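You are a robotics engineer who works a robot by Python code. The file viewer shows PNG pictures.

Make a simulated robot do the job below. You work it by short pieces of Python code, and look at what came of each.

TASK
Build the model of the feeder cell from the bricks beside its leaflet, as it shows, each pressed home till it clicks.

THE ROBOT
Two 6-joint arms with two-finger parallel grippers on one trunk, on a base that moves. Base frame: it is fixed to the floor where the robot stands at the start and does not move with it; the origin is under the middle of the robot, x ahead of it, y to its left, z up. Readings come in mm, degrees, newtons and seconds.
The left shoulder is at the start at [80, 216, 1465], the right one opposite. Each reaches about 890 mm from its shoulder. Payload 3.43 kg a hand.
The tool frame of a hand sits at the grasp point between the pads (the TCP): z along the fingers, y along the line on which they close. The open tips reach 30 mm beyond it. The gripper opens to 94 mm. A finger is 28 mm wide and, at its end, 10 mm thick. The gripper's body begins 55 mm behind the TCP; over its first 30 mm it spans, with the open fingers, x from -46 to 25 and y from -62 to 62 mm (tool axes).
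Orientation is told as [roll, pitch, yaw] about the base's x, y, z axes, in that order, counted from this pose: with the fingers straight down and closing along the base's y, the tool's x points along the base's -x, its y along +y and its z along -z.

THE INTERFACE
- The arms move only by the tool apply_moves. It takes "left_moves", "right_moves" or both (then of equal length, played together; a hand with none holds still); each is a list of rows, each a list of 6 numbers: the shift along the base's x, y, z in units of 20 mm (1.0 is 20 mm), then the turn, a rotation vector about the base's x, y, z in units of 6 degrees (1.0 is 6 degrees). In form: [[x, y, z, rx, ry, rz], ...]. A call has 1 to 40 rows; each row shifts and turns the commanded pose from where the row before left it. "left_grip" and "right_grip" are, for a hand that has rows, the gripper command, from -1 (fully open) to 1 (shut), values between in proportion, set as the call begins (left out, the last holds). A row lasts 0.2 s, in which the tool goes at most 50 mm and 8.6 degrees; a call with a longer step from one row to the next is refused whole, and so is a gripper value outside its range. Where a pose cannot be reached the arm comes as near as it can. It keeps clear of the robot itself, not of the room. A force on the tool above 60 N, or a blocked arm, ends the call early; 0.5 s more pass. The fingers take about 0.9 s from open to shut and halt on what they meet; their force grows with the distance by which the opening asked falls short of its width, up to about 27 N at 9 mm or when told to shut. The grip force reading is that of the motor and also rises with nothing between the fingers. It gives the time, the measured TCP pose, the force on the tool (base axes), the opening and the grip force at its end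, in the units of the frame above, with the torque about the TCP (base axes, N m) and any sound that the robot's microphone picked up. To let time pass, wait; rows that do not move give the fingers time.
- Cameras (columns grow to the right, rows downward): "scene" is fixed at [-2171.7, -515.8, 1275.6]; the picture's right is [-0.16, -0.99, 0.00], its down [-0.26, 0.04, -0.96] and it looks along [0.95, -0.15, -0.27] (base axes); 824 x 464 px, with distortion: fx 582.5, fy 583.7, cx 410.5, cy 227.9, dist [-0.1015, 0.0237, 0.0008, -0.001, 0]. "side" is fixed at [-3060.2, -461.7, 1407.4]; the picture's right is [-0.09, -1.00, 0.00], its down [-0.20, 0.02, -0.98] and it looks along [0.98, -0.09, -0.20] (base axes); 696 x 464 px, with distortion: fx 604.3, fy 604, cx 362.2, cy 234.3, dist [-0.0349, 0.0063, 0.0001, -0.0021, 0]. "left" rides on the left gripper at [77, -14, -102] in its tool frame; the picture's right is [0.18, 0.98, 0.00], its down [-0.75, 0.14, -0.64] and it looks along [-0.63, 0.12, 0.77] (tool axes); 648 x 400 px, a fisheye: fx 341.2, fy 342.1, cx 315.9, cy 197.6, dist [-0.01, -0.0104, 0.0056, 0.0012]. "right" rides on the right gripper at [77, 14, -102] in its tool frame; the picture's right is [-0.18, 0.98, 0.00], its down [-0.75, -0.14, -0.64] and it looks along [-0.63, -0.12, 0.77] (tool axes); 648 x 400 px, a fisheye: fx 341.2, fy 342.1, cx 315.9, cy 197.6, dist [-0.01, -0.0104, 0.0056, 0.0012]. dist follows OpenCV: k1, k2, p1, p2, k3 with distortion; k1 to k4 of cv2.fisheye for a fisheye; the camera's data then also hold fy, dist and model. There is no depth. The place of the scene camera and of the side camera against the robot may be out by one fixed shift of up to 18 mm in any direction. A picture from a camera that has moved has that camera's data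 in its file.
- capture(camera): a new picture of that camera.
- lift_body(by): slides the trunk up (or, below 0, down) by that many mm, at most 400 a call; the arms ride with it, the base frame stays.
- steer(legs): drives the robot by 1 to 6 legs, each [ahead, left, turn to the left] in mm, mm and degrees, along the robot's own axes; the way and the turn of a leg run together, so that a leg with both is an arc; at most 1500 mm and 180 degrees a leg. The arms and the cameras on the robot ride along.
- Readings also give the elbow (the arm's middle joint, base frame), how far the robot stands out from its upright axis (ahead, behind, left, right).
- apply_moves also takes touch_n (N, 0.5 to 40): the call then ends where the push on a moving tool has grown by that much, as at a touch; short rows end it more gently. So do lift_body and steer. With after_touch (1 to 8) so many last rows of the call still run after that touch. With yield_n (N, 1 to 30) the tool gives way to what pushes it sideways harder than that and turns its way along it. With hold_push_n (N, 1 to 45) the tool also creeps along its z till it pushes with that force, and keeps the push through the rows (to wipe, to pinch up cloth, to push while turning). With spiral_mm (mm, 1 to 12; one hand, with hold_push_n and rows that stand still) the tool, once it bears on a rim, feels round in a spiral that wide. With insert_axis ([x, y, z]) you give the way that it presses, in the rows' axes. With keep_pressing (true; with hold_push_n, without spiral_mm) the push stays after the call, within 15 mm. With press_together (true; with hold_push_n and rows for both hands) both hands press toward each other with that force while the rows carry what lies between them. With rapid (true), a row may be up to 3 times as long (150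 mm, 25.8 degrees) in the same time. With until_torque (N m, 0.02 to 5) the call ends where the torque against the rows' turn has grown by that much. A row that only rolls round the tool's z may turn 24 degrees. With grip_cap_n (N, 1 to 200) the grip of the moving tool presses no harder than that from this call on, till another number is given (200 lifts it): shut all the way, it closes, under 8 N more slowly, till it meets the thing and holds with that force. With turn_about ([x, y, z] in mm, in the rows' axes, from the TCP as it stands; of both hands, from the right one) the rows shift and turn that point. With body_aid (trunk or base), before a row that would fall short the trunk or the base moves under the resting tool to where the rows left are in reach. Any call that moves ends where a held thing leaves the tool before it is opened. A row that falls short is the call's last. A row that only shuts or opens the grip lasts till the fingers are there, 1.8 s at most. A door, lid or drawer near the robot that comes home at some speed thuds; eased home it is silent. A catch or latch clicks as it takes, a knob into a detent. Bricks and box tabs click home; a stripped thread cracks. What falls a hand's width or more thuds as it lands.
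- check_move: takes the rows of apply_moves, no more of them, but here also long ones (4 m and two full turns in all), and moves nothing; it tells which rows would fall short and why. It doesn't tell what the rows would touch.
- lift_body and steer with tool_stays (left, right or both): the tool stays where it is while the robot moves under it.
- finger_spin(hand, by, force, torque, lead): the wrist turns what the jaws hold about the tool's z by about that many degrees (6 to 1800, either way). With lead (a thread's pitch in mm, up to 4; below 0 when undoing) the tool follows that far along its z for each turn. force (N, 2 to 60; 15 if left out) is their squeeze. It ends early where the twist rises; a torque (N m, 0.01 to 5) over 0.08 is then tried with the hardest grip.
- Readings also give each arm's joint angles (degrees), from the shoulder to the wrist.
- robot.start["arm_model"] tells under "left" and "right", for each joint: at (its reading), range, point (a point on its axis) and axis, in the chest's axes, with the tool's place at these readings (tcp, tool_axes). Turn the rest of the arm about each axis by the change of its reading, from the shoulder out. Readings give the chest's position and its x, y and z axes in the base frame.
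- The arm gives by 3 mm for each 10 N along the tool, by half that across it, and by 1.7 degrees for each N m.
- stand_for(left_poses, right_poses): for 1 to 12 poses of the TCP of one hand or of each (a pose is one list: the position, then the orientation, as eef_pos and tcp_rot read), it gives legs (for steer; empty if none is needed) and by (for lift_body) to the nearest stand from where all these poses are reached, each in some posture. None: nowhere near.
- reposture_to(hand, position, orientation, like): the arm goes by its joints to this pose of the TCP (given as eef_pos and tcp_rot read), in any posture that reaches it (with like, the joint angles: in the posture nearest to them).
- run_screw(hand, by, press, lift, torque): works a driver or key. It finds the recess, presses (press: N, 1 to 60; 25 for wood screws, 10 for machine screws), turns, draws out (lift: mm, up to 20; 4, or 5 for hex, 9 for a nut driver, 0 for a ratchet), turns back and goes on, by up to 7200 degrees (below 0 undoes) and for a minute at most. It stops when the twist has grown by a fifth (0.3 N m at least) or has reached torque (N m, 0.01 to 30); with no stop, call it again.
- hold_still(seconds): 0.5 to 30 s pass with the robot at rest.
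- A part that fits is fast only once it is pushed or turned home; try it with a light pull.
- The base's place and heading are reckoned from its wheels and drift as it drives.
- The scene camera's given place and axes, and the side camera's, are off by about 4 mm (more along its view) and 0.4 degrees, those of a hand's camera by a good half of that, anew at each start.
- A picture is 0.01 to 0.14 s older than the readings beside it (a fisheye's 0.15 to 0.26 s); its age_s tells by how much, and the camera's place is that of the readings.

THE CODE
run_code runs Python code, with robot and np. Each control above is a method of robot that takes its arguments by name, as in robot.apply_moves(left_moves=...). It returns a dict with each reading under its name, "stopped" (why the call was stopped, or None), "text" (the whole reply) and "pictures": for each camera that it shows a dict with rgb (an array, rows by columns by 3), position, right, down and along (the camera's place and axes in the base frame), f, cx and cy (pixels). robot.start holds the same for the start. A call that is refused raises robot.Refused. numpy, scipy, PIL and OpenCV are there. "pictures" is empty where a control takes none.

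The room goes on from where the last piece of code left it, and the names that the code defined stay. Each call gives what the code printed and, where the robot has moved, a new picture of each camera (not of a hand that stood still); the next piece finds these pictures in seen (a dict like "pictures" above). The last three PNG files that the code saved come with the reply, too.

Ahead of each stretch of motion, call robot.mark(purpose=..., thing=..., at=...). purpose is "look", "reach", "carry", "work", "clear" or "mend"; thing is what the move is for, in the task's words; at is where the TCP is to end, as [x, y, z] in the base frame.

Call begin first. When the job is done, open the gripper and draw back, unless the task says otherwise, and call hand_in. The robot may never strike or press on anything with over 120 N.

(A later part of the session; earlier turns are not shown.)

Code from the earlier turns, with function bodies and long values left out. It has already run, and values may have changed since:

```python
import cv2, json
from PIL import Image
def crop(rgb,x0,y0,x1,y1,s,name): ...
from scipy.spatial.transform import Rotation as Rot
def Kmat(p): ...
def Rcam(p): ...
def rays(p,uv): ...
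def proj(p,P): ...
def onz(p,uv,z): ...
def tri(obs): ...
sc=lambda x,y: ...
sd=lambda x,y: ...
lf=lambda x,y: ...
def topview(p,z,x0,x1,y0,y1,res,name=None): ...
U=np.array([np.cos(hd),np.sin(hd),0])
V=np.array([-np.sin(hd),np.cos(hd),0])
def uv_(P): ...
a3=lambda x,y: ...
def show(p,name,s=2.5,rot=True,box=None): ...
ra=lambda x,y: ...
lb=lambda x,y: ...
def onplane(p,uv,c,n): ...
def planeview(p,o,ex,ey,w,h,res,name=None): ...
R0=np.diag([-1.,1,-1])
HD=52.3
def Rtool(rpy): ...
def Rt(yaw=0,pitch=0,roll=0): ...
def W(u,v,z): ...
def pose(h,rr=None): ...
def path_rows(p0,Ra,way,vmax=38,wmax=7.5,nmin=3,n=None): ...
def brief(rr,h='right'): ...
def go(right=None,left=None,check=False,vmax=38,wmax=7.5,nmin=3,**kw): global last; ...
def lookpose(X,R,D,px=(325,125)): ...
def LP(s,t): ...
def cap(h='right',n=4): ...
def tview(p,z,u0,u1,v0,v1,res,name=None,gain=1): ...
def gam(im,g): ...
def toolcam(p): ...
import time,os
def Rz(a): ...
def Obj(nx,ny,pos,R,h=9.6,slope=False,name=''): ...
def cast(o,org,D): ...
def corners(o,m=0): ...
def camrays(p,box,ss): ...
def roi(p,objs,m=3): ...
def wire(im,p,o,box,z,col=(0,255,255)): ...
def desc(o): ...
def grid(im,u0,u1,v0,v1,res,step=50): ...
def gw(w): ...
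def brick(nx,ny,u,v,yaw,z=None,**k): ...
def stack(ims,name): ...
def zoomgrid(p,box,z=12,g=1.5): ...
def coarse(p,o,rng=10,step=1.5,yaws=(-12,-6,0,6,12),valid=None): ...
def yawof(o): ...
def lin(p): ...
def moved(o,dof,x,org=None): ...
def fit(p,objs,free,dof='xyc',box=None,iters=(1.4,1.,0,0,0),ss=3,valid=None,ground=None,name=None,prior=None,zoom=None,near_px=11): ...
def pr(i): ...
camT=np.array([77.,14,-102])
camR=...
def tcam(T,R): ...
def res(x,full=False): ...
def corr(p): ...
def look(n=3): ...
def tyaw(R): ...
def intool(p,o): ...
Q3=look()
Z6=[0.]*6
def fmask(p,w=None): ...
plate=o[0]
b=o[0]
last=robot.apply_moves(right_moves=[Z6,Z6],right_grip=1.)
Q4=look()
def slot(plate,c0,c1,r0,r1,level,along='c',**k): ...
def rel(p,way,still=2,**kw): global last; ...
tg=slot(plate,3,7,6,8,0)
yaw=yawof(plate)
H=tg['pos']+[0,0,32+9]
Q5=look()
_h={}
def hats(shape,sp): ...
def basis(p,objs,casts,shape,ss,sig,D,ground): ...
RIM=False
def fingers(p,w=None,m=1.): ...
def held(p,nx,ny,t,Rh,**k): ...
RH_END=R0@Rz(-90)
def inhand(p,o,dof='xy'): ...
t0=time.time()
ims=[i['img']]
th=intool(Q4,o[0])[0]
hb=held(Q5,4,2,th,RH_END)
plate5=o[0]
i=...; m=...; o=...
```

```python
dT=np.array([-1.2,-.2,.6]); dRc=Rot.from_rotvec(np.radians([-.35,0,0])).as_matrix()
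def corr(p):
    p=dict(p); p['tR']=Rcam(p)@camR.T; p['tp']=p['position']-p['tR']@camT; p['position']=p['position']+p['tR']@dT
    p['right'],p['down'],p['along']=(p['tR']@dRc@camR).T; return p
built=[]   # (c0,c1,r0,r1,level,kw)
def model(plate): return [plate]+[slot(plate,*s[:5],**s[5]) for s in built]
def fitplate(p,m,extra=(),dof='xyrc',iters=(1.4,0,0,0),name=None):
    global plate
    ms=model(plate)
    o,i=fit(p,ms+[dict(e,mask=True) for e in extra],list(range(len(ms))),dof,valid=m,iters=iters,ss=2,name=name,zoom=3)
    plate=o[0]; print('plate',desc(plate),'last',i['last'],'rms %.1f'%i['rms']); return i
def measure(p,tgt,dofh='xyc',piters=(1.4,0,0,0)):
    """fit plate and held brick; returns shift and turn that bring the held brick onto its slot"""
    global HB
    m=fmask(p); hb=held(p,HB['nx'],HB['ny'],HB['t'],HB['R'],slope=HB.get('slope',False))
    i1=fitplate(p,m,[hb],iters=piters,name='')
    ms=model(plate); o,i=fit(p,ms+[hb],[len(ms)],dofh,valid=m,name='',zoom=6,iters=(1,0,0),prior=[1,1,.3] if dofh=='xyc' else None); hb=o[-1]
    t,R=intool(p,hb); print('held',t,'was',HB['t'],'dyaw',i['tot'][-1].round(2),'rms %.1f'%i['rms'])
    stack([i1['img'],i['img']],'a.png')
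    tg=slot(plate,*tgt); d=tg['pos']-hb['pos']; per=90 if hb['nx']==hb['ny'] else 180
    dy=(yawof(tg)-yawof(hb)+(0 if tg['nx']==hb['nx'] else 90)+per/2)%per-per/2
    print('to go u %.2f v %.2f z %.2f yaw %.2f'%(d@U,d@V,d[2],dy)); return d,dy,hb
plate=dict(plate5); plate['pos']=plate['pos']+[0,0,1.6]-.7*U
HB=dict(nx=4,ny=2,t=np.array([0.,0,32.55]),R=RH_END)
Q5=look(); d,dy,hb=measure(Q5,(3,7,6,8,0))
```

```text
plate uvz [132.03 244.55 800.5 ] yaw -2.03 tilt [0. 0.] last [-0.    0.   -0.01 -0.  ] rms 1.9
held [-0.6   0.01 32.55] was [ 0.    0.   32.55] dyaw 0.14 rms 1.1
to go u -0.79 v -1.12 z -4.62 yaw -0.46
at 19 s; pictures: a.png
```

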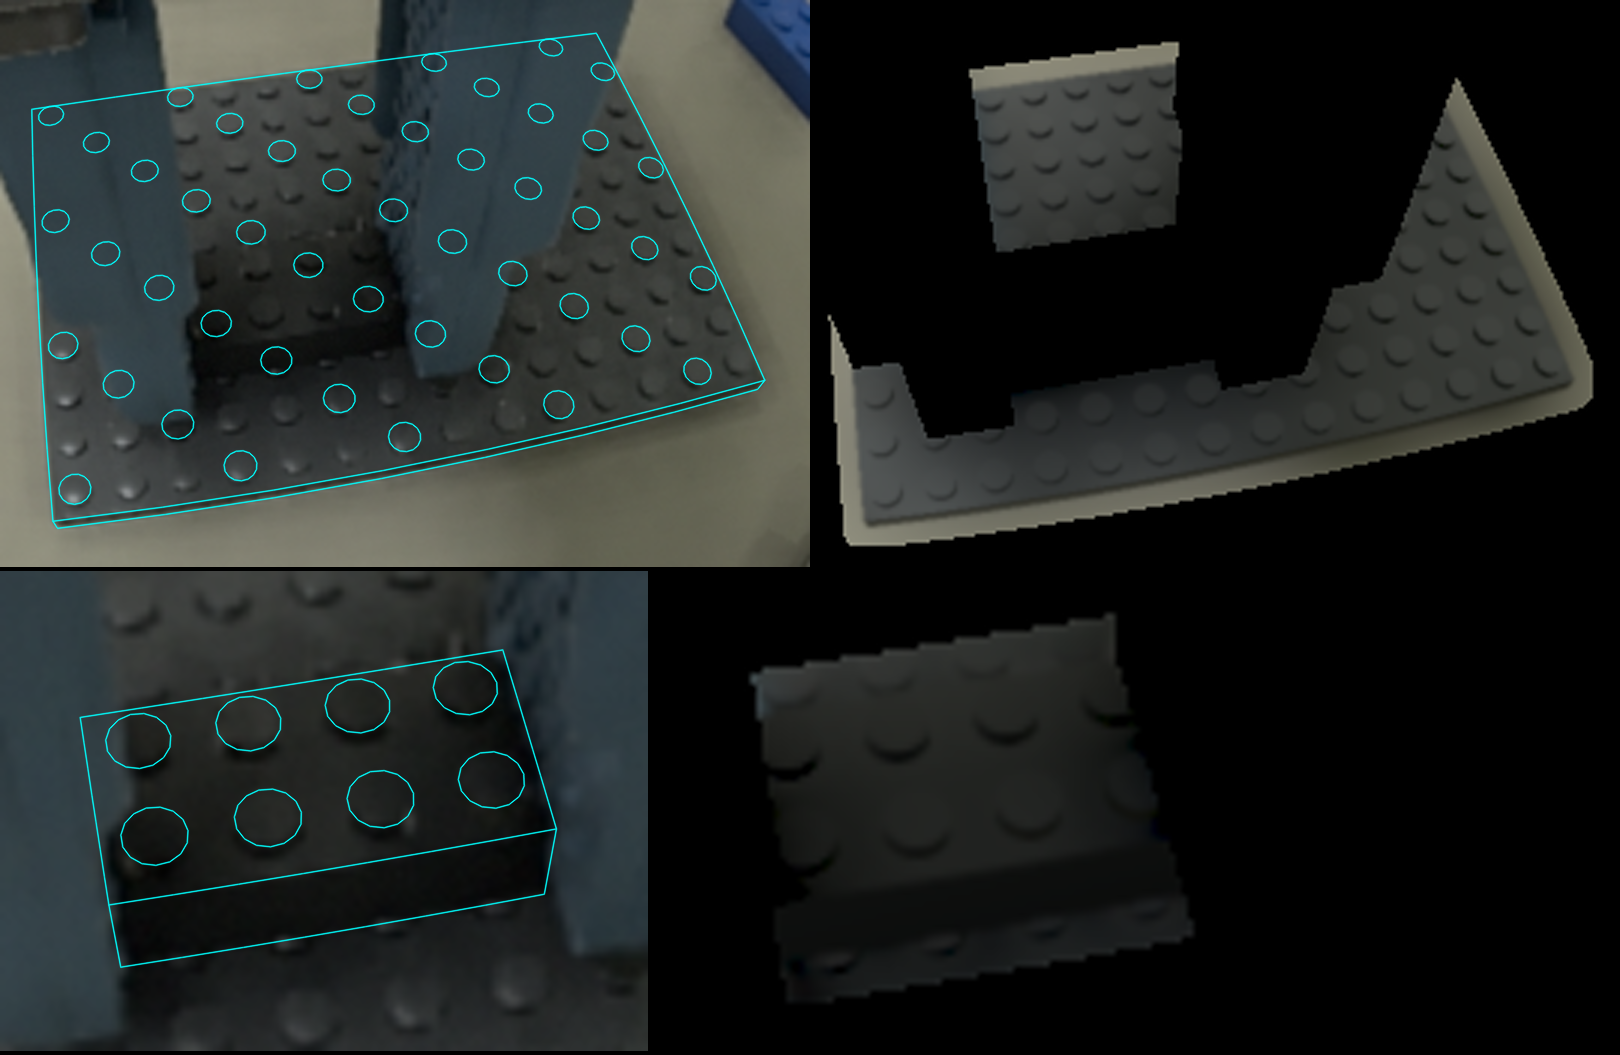

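```python
def step(d,dyaw=0,n=1,still=2,**kw):
    global last
    rows=[[d[0]/20/n,d[1]/20/n,d[2]/20/n,0,0,dyaw/6/n]]*n+[Z6]*still
    last=robot.apply_moves(right_moves=[[float(x) for x in r_] for r_ in rows],**kw); brief(last); return last
step([d[0],d[1],-1.5],dy)
Q6=look(); d,dy,hb=measure(Q6,(3,7,6,8,0),piters=(1,0,0))
```

```text
right uvz [117.06 261.6  839.4 ] rpy 0.0 -0.1 -2.2 F [0.2, 1.0, -0.1] M [-0.03, 0.0, 0.03] w 30.9 26.4 stop None ["right joints allow a turn about the tool's z of: [170.0, -170.0]"]
plate uvz [132.28 243.84 800.78] yaw -2.00 tilt [0. 0.] last [ 0.05  0.   -0.05  0.01] rms 2.0
held [-0.67 -0.   32.55] was [ 0.    0.   32.55] dyaw 0.14 rms 1.0
to go u 0.20 v -0.38 z -3.36 yaw 0.09
at 19 s; pictures: scene, side, a.png
```

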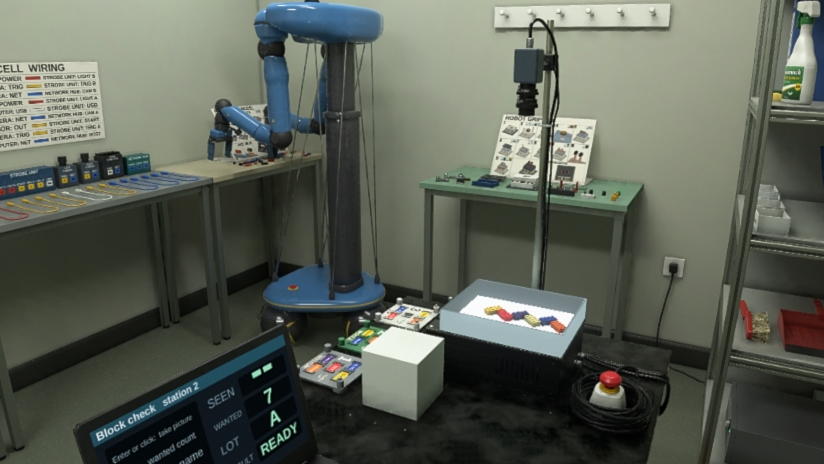

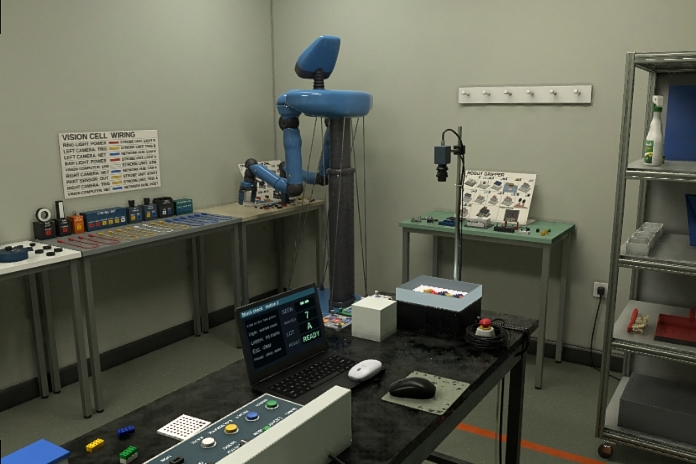

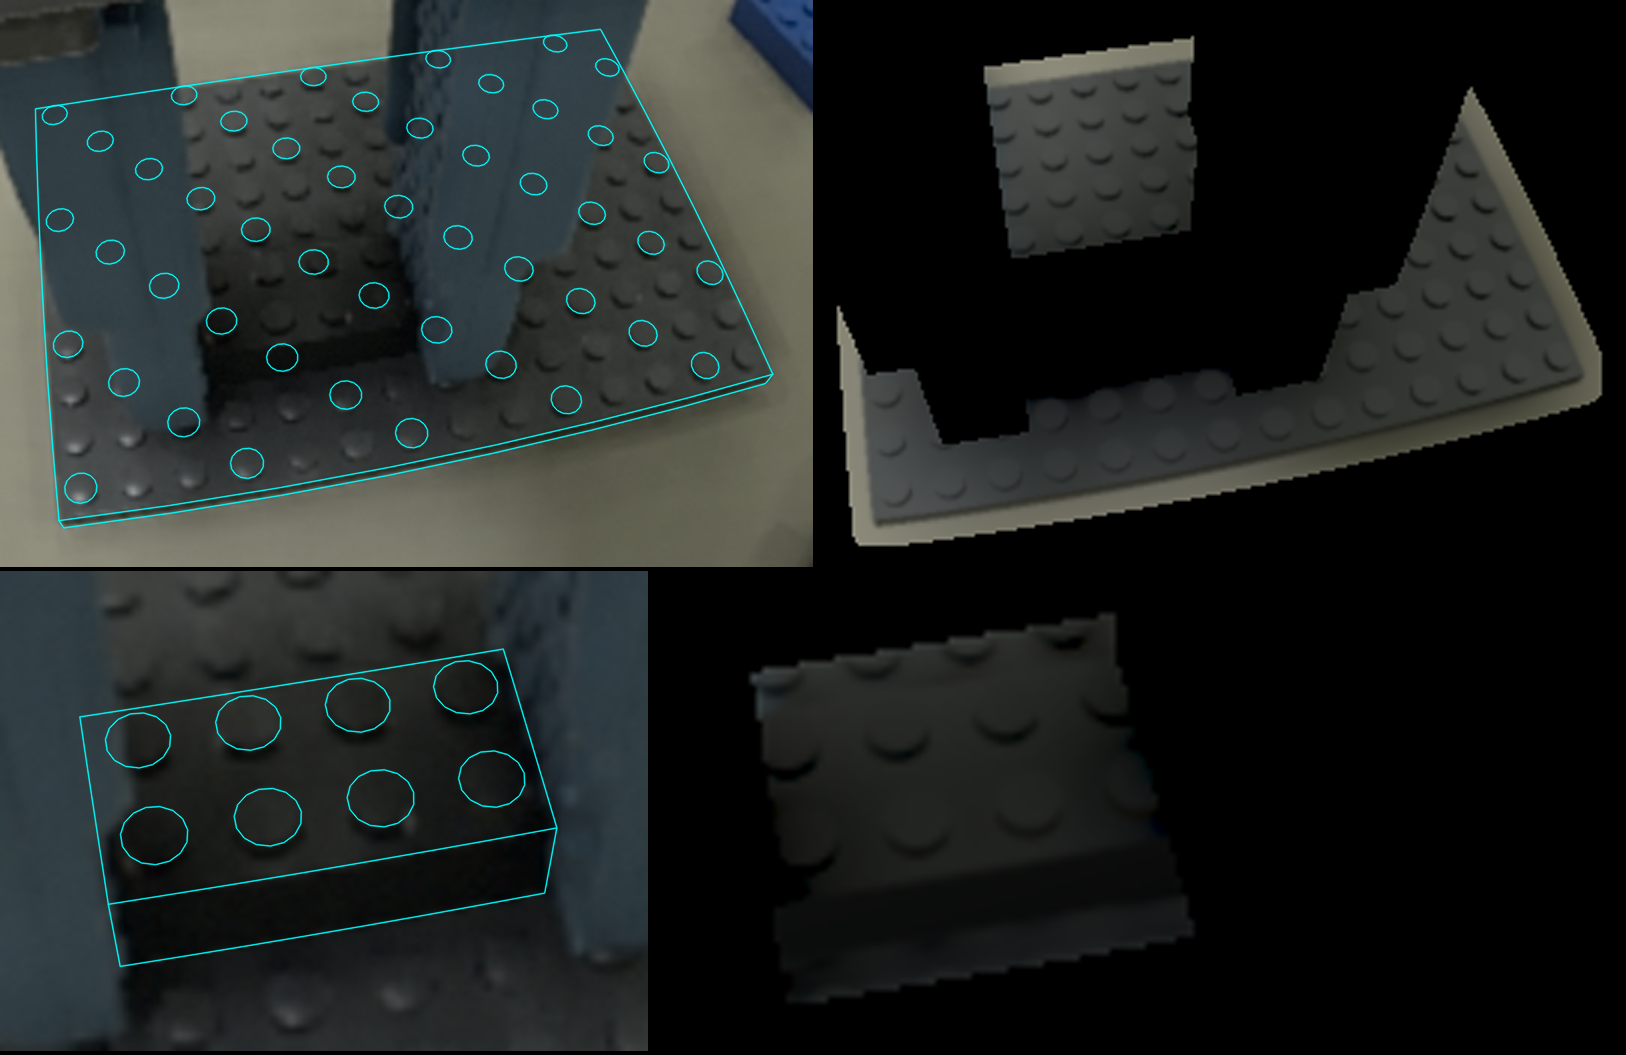

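```python
robot.mark(purpose='work',thing='first black 2x4 brick',at=(Q6['tp']+d).round().tolist())
rows=[[d[0]/20,d[1]/20,-.8/20,0,0,0]]+[[0,0,-1.5/20,0,0,0]]*7
last=robot.apply_moves(right_moves=rows,touch_n=20); brief(last); print(last['text'])
last=robot.hold_still(seconds=.5); brief(last)
Q7=look(); d,dy,hb=measure(Q7,(3,7,6,8,0),piters=(1,0,0))
```

```text
right uvz [116.69 259.8  836.5 ] rpy 0.1 -0.4 -2.3 F [0.5, -1.3, 18.5] M [-0.05, 0.12, -0.02] w 30.9 27.5 stop None ["right joints allow a turn about the tool's z of: [170.0, -170.0]"]
time: 21.2
left_eef_pos: [546.5, -128.0, 901.9]
left_tcp_rot: [0.0, -12.1, 52.4]
left_force: [-0.5, 0.6, -0.3]
left_moment: [0.0, 0.01, 0.0]
left_gripper_width: 94.1
left_grasp_force: 0.1
left_joint angles: [6.1, -10.4, 0.0, 129.0, 1.2, -106.6, -5.0]
left_elbow: [365.4, -411.2, 980.9]
right_eef_pos: [965.8, -338.8, 836.5]
right_tcp_rot: [0.1, -0.4, 50.0]
right_force: [0.5, -1.3, 18.5]
right_moment: [-0.05, 0.12, -0.02]
right_gripper_width: 30.9
right_grasp_force: 27.5
right_joint angles: [0.0, 7.8, 0.0, 97.9, 0.1, -105.5, 1.8]
right_elbow: [769.9, -586.9, 989.5]
right joints allow a turn about the tool's z of: [170.0, -170.0]
trunk travel left (down, up): [-676.0, 164.0]
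robot x, y, heading: [498.8, -582.8, 51.8]
stands out: [527.0, 411.0, 366.0, 377.0]
chest position: [496.7, -584.8, 1345.4]
chest axes: [[0.6183, 0.786, 0.0021], [-0.786, 0.6183, -0.0006], [-0.0018, -0.0013, 1.0]]
right uvz [116.69 259.8  836.5 ] rpy 0.1 -0.3 -2.3 F [-1.0, -2.7, 17.8] M [-0.05, 0.1, -0.02] w 30.9 27.2 stop None []
plate uvz [132.07 244.48 800.91] yaw -2.02 tilt [0. 0.] last [-0.02  0.01 -0.14  0.01] rms 2.0
held [-0.69  0.03 32.56] was [ 0.    0.   32.55] dyaw 0.06 rms 1.0
to go u -0.45 v 0.51 z -0.51 yaw 0.15
at 22 s; pictures: scene, side, a.png
```

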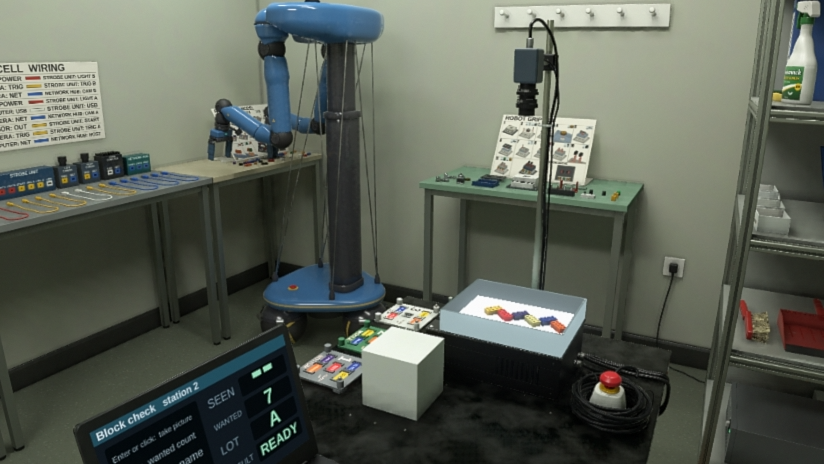

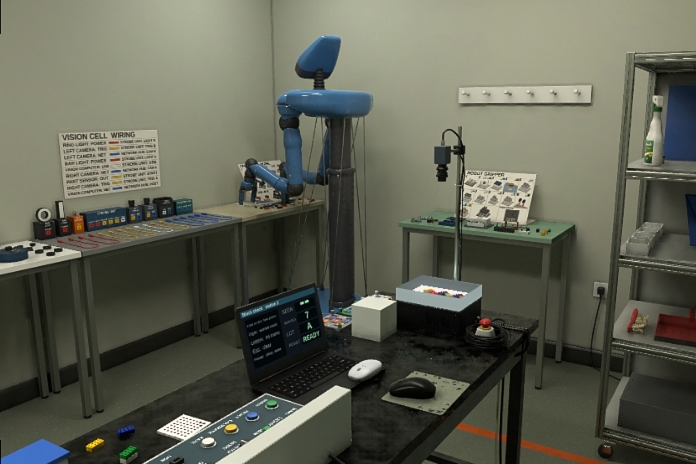

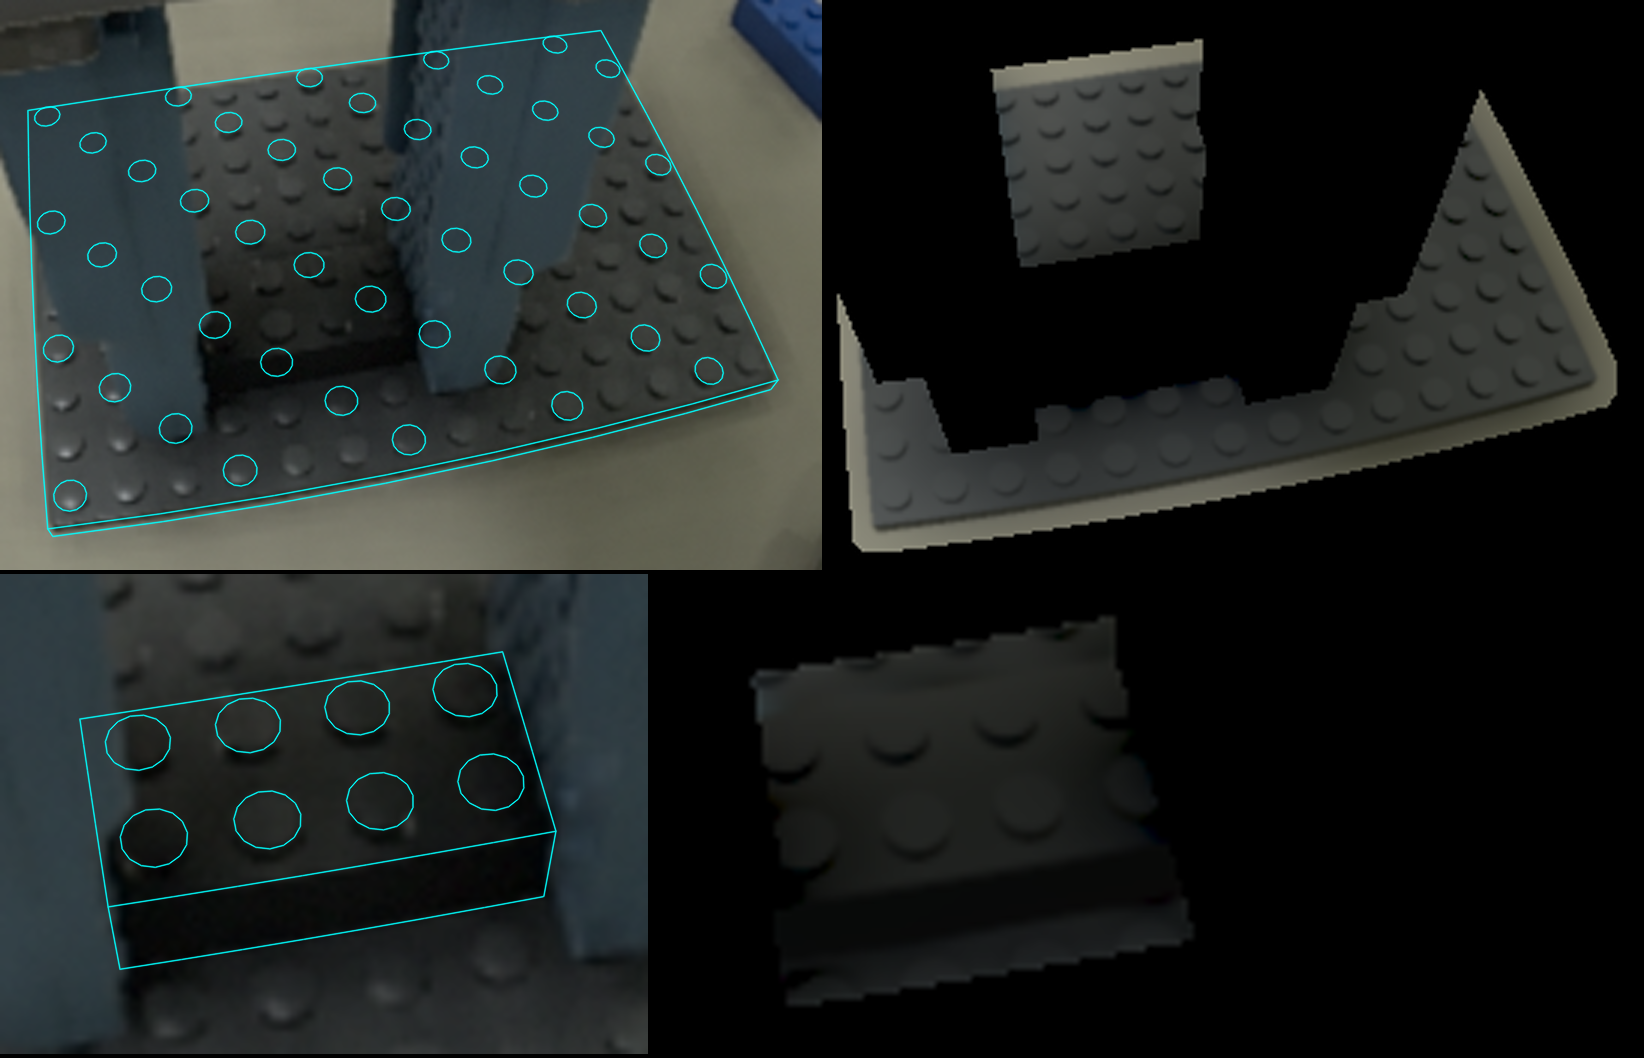

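```python
last=robot.apply_moves(right_moves=[[0,0,-1.5/20,0,0,0]]*4+[Z6]*2,touch_n=14); brief(last)
Q8=look(); d,dy,hb=measure(Q8,(3,7,6,8,0),piters=(1,0,0))
```

```text
right uvz [120.06 259.37 837.1 ] rpy 0.1 -0.3 -2.3 F [1.1, 0.7, 4.8] M [0.03, 0.01, 0.01] w 30.9 26.9 stop stopped in row 6 (right hand): the force on the tool changed by as much as was asked; the commanded pose now lies on the row's line, as far along as the tool got ["right joints allow a turn about the tool's z of: [170.0, -170.0]", "stopped in row 6 (right hand): the force on the tool changed by as much as was asked; the commanded pose now lies on the row's line, as far along as the tool got"]
plate uvz [132.35 243.91 800.29] yaw -1.07 tilt [0. 0.] last [ 0.01 -0.   -0.03  0.  ] rms 3.7
held [-0.67 -0.01 32.55] was [ 0.    0.   32.55] dyaw 0.11 rms 1.3
to go u -7.42 v 3.23 z -0.54 yaw 0.96
at 23 s; pictures: scene, side, a.png
```

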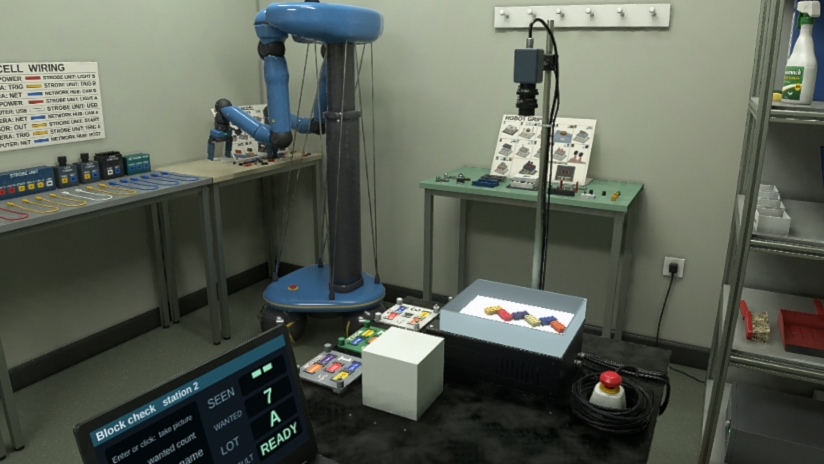

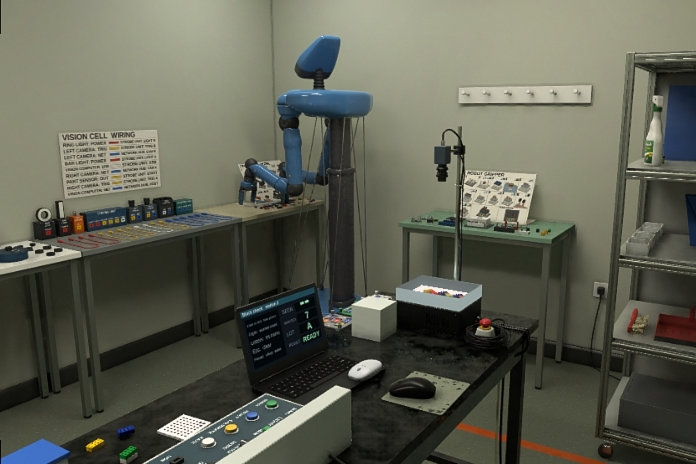

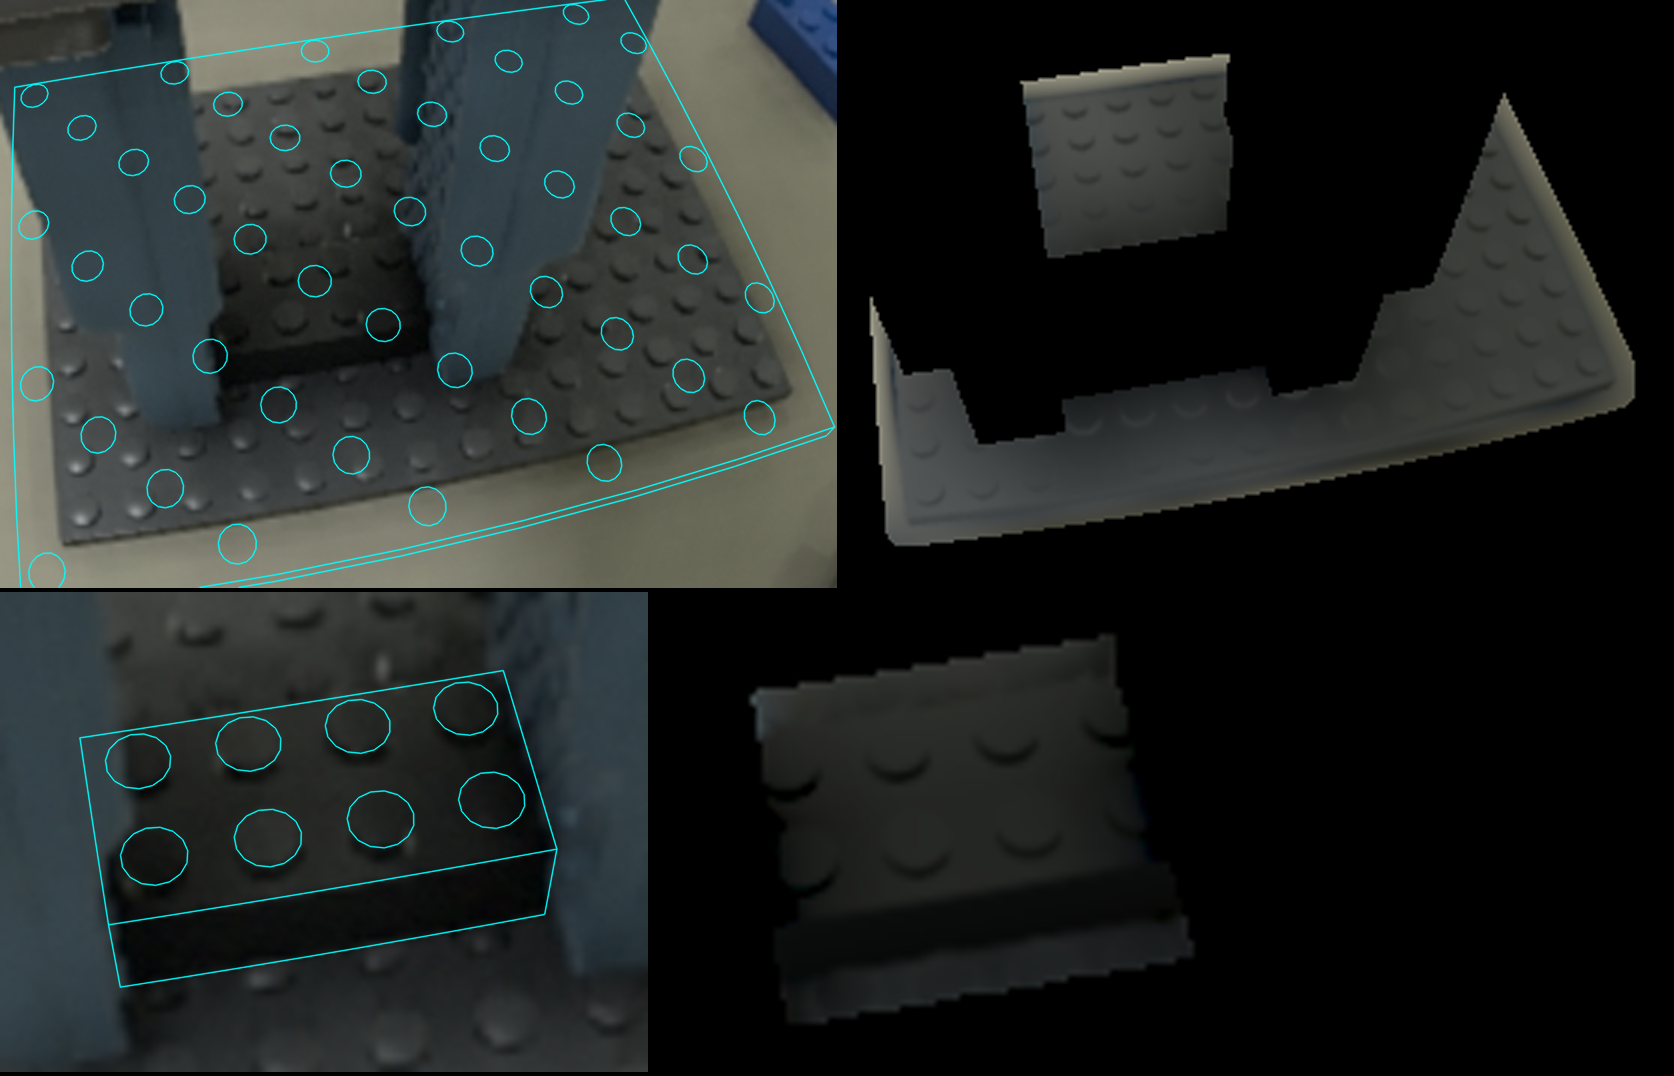

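```python
print(uv_(Q8['tp']),uv_(Q7['tp']),tyaw(Q8['tR']))
last=robot.hold_still(seconds=.5); brief(last); print(last['chest position'],last['chest axes'],last['robot x, y, heading'])
Q9=look(); print(uv_(Q9['tp']))
a=cv2.resize(gam(Q9['f32'],1.5),None,fx=2.5,fy=2.5,interpolation=cv2.INTER_CUBIC); pl=dict(plate5); pl['pos']=W(132.1,244.3,800.7); pl['R']=Rz(HD-90-2.02)
wire(a,Q9,pl,(0,0,648,400),2.5); Image.fromarray(a[:700][::-1,::-1]).save('b.png')
a=cv2.resize(gam(Q8['f32'],1.5),None,fx=2.5,fy=2.5,interpolation=cv2.INTER_CUBIC)
wire(a,Q8,plate,(0,0,648,400),2.5); Image.fromarray(a[:700][::-1,::-1]).save('c.png'); print(plate)
```

```text
[[119.73 259.17 836.58]] [[116.09 260.62 837.17]] -2.096557853997979
right uvz [119.85 259.46 837.1 ] rpy 0.1 -0.3 -2.3 F [1.2, 0.4, 5.5] M [-0.01, 0.04, -0.01] w 30.9 26.8 stop None []
[499.4, -582.3, 1344.2] [[0.6182, 0.7861, 0.0001], [-0.7861, 0.6182, -0.0001], [-0.0001, 0.0, 1.0]] [498.9, -582.7, 51.8]
[[119.56 259.23 836.52]]
{'nx': 14, 'ny': 10, 'pos': array([ 987.94, -336.12,  800.29]), 'R': array([[ 0.85,  0.8 ,  0.  ],
       [-0.68,  0.93,  0.  ],
       [ 0.  ,  0.  ,  1.  ]]), 'h': 3.2, 'slope': False, 'name': ''}
at 24 s; pictures: scene, side, b.png, c.png
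```

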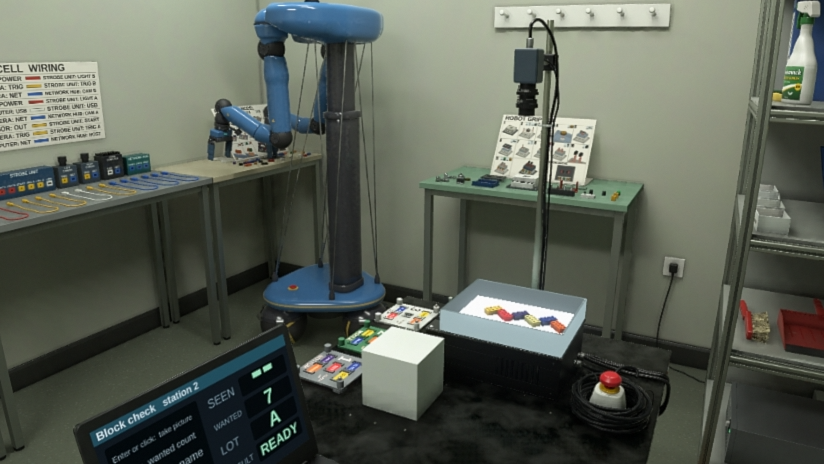

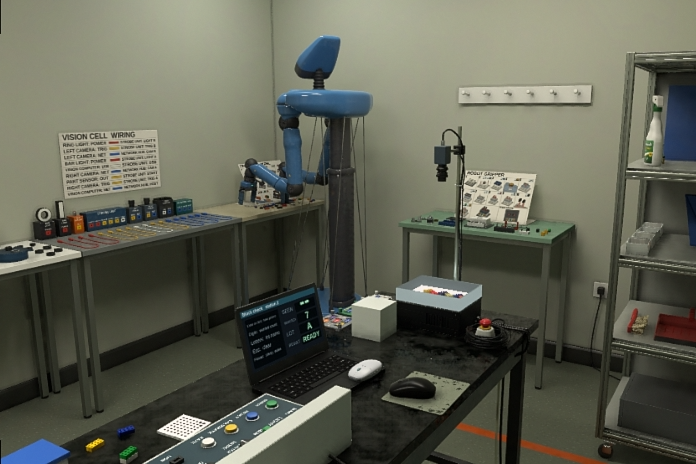

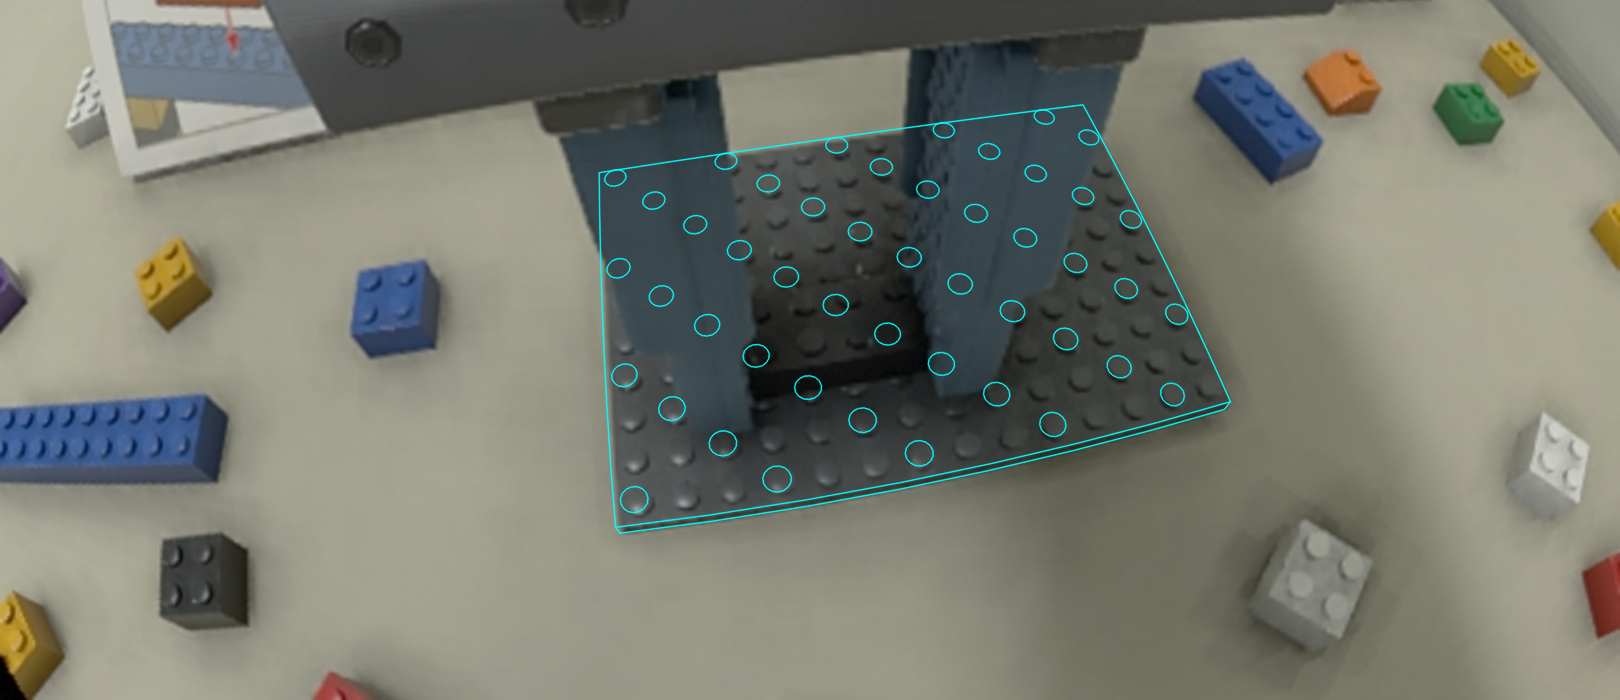

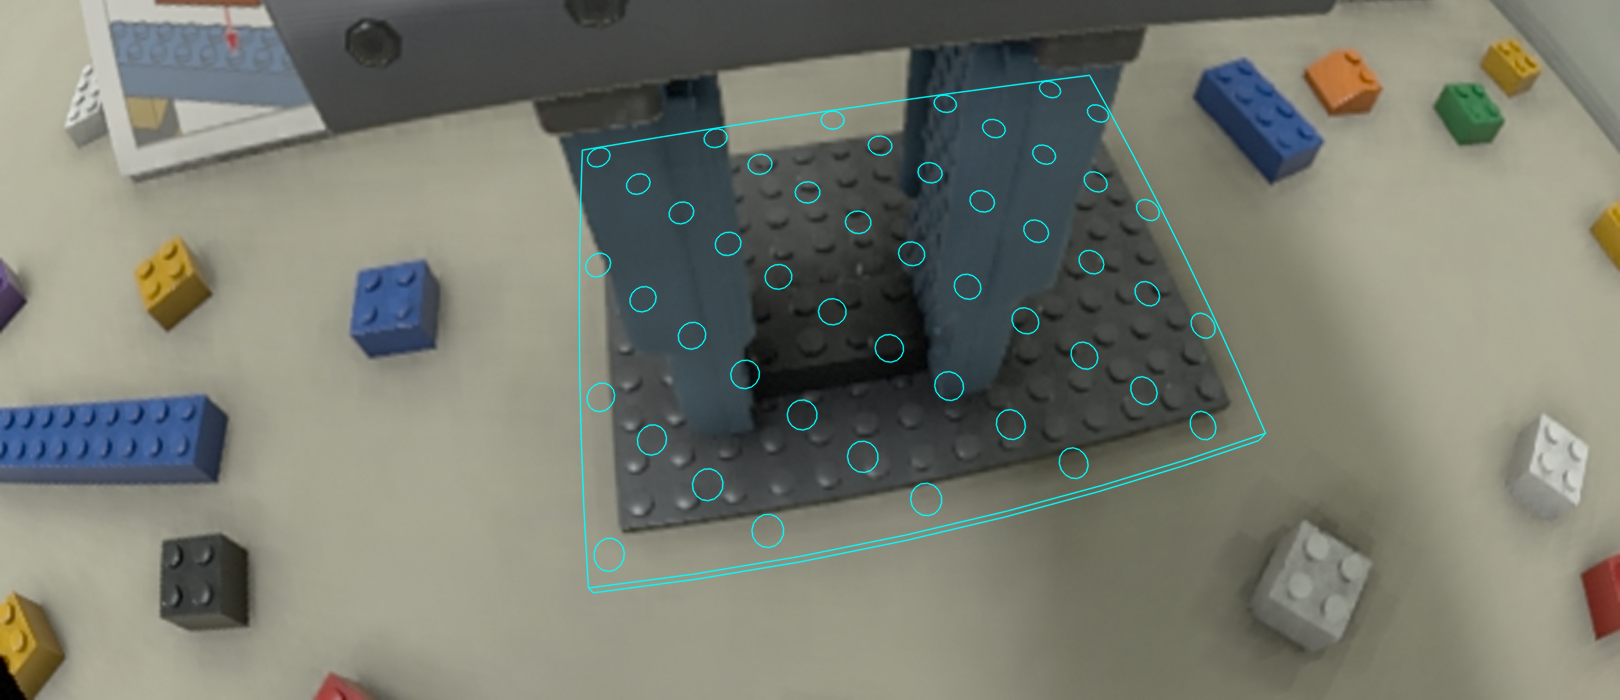

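```python
def ortho(R): u,s,vt=np.linalg.svd(R); return u@vt
_moved=moved
def moved(o,dof,x,org=None):
    o=_moved(o,dof,x,org); o['R']=ortho(o['R']); return o
_fit=fit
def fit(p,objs,free,*a,**k):
    objs=[dict(o,R=ortho(o['R'])) for o in objs]
    o,i=_fit(p,objs,free,*a,**k); return [dict(q,R=ortho(q['R'])) for q in o],i
for Q in (Q6,Q7,Q9):
    plate=dict(pl); d,dy,hb=measure(Q,(3,7,6,8,0),piters=(1.4,0,0,0))
    o,i=fit(Q,[plate,dict(hb,mask=True)],[0],'xyrabc',valid=fmask(Q),iters=(0,0,0),ss=2); print('   6dof',desc(o[0]), 'gap',(hb['pos']-o[0]['pos'])@o[0]['R'])
```

```text
plate uvz [132.29 243.82 800.79] yaw -2.00 tilt [0. 0.] last [ 0.01  0.   -0.01 -0.  ] rms 2.0
held [-0.67 -0.   32.55] was [ 0.    0.   32.55] dyaw 0.11 rms 1.0
to go u 0.22 v -0.40 z -3.36 yaw 0.13
   6dof uvz [132.19 243.83 800.91] yaw -2.00 tilt [ 0.29 -0.07] gap [-16.39 -16.17   6.33]
plate uvz [132.16 244.46 800.77] yaw -2.06 tilt [0. 0.] last [0. 0. 0. 0.] rms 2.0
held [-0.7   0.04 32.56] was [ 0.    0.   32.55] dyaw 0.07 rms 1.0
to go u -0.24 v 0.41 z -0.65 yaw 0.11
   6dof uvz [132.13 244.46 800.81] yaw -2.06 tilt [ 0.12 -0.02] gap [-15.6  -15.72   3.77]
plate uvz [132.06 243.75 800.01] yaw -1.98 tilt [0. 0.] last [ 0.   -0.01 -0.   -0.  ] rms 2.1
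held [-0.69  0.03 32.55] was [ 0.    0.   32.55] dyaw -0.05 rms 1.2
to go u -3.72 v 1.05 z -0.76 yaw 0.20
   6dof uvz [131.99 243.77 800.09] yaw -2.01 tilt [0.23 0.06] gap [-15.05 -12.19   3.85]
at 24 s; pictures: a.png
```

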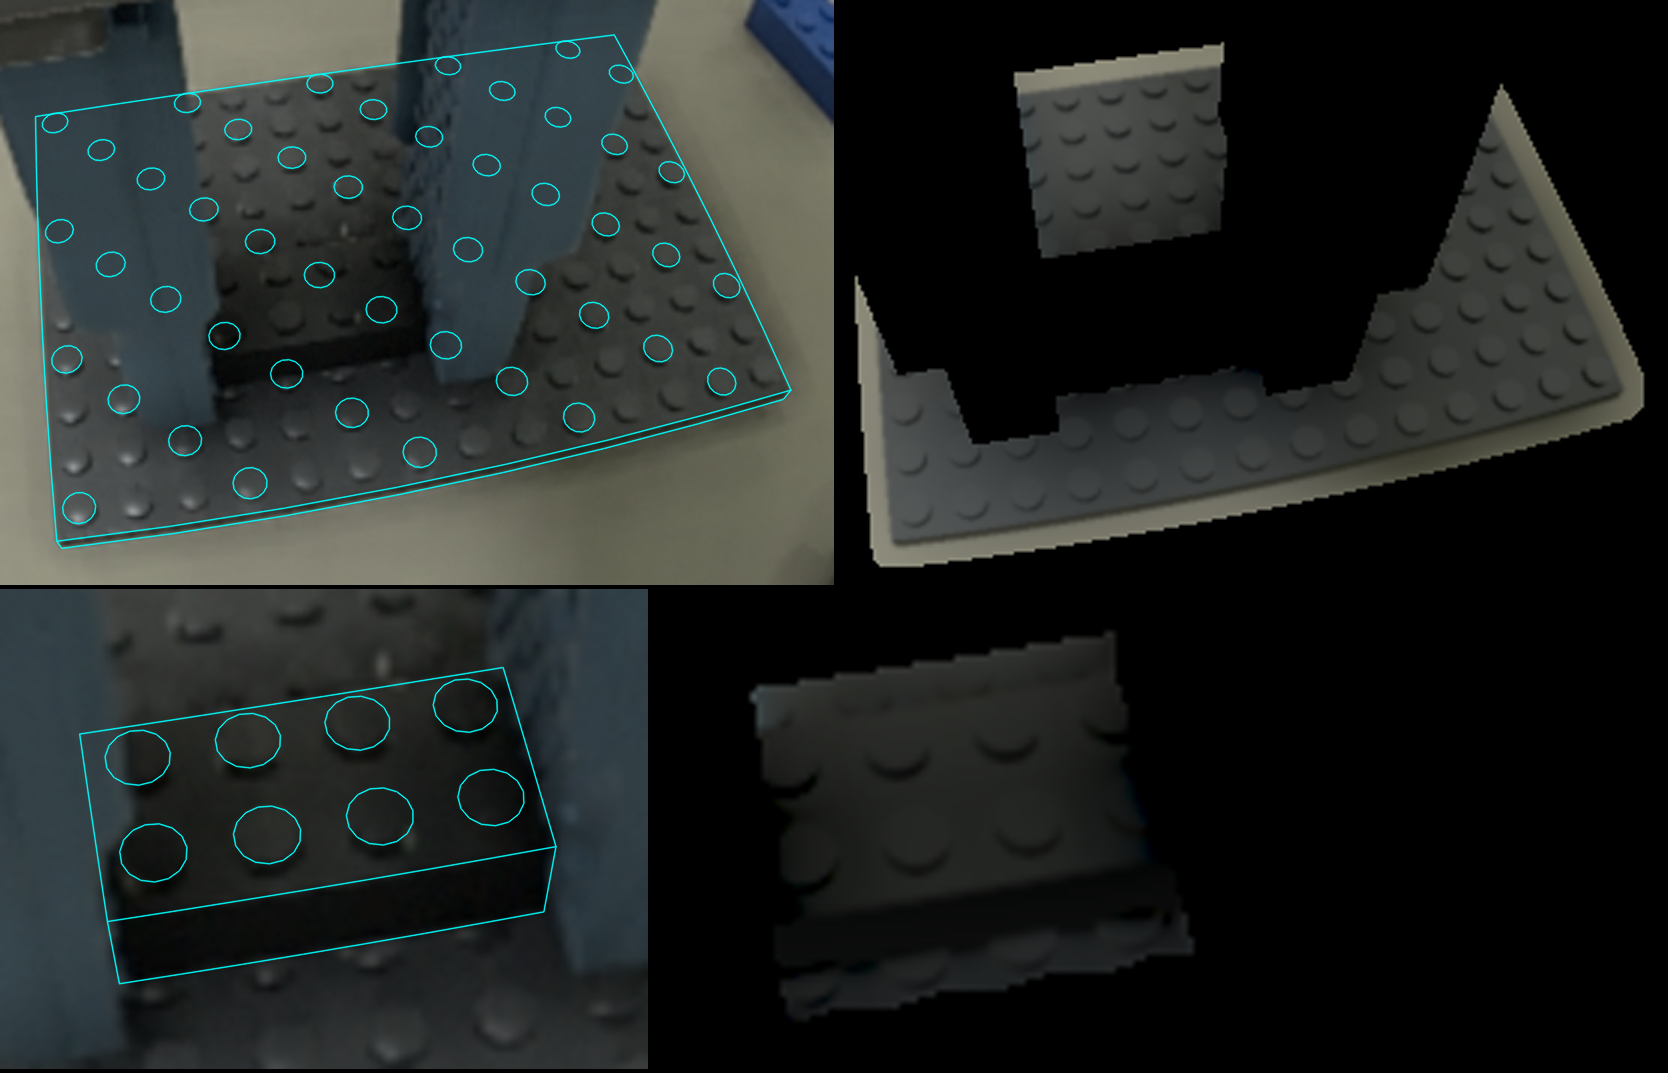

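```python
HB['t']=np.array([0,0,31.5])
robot.mark(purpose='mend',thing='first black 2x4 brick',at=(Q9['tp']-3*U).round().tolist())
last=robot.apply_moves(right_moves=[[0,0,2.4/20,0,0,0],list(np.r_[(-2.0*U+.6*V)[:2]/20,0,0,0,0]),Z6,Z6]); brief(last)
Q=look(); d,dy,hb=measure(Q,(3,7,6,8,0),piters=(1.4,0,0,0))
```

```text
right uvz [117.92 260.5  837.6 ] rpy 0.0 -0.1 -2.2 F [-0.4, 0.1, -0.9] M [-0.01, -0.01, -0.01] w 30.9 26.9 stop None ["right joints allow a turn about the tool's z of: [170.0, -170.0]"]
plate uvz [131.96 243.95 799.17] yaw -1.95 tilt [0. 0.] last [-0.   -0.   -0.01  0.  ] rms 2.0
held [-0.1   0.16 31.5 ] was [ 0.   0.  31.5] dyaw 0.13 rms 1.0
to go u -0.36 v 0.56 z -2.31 yaw 0.06
at 25 s; pictures: scene, side, a.png
```

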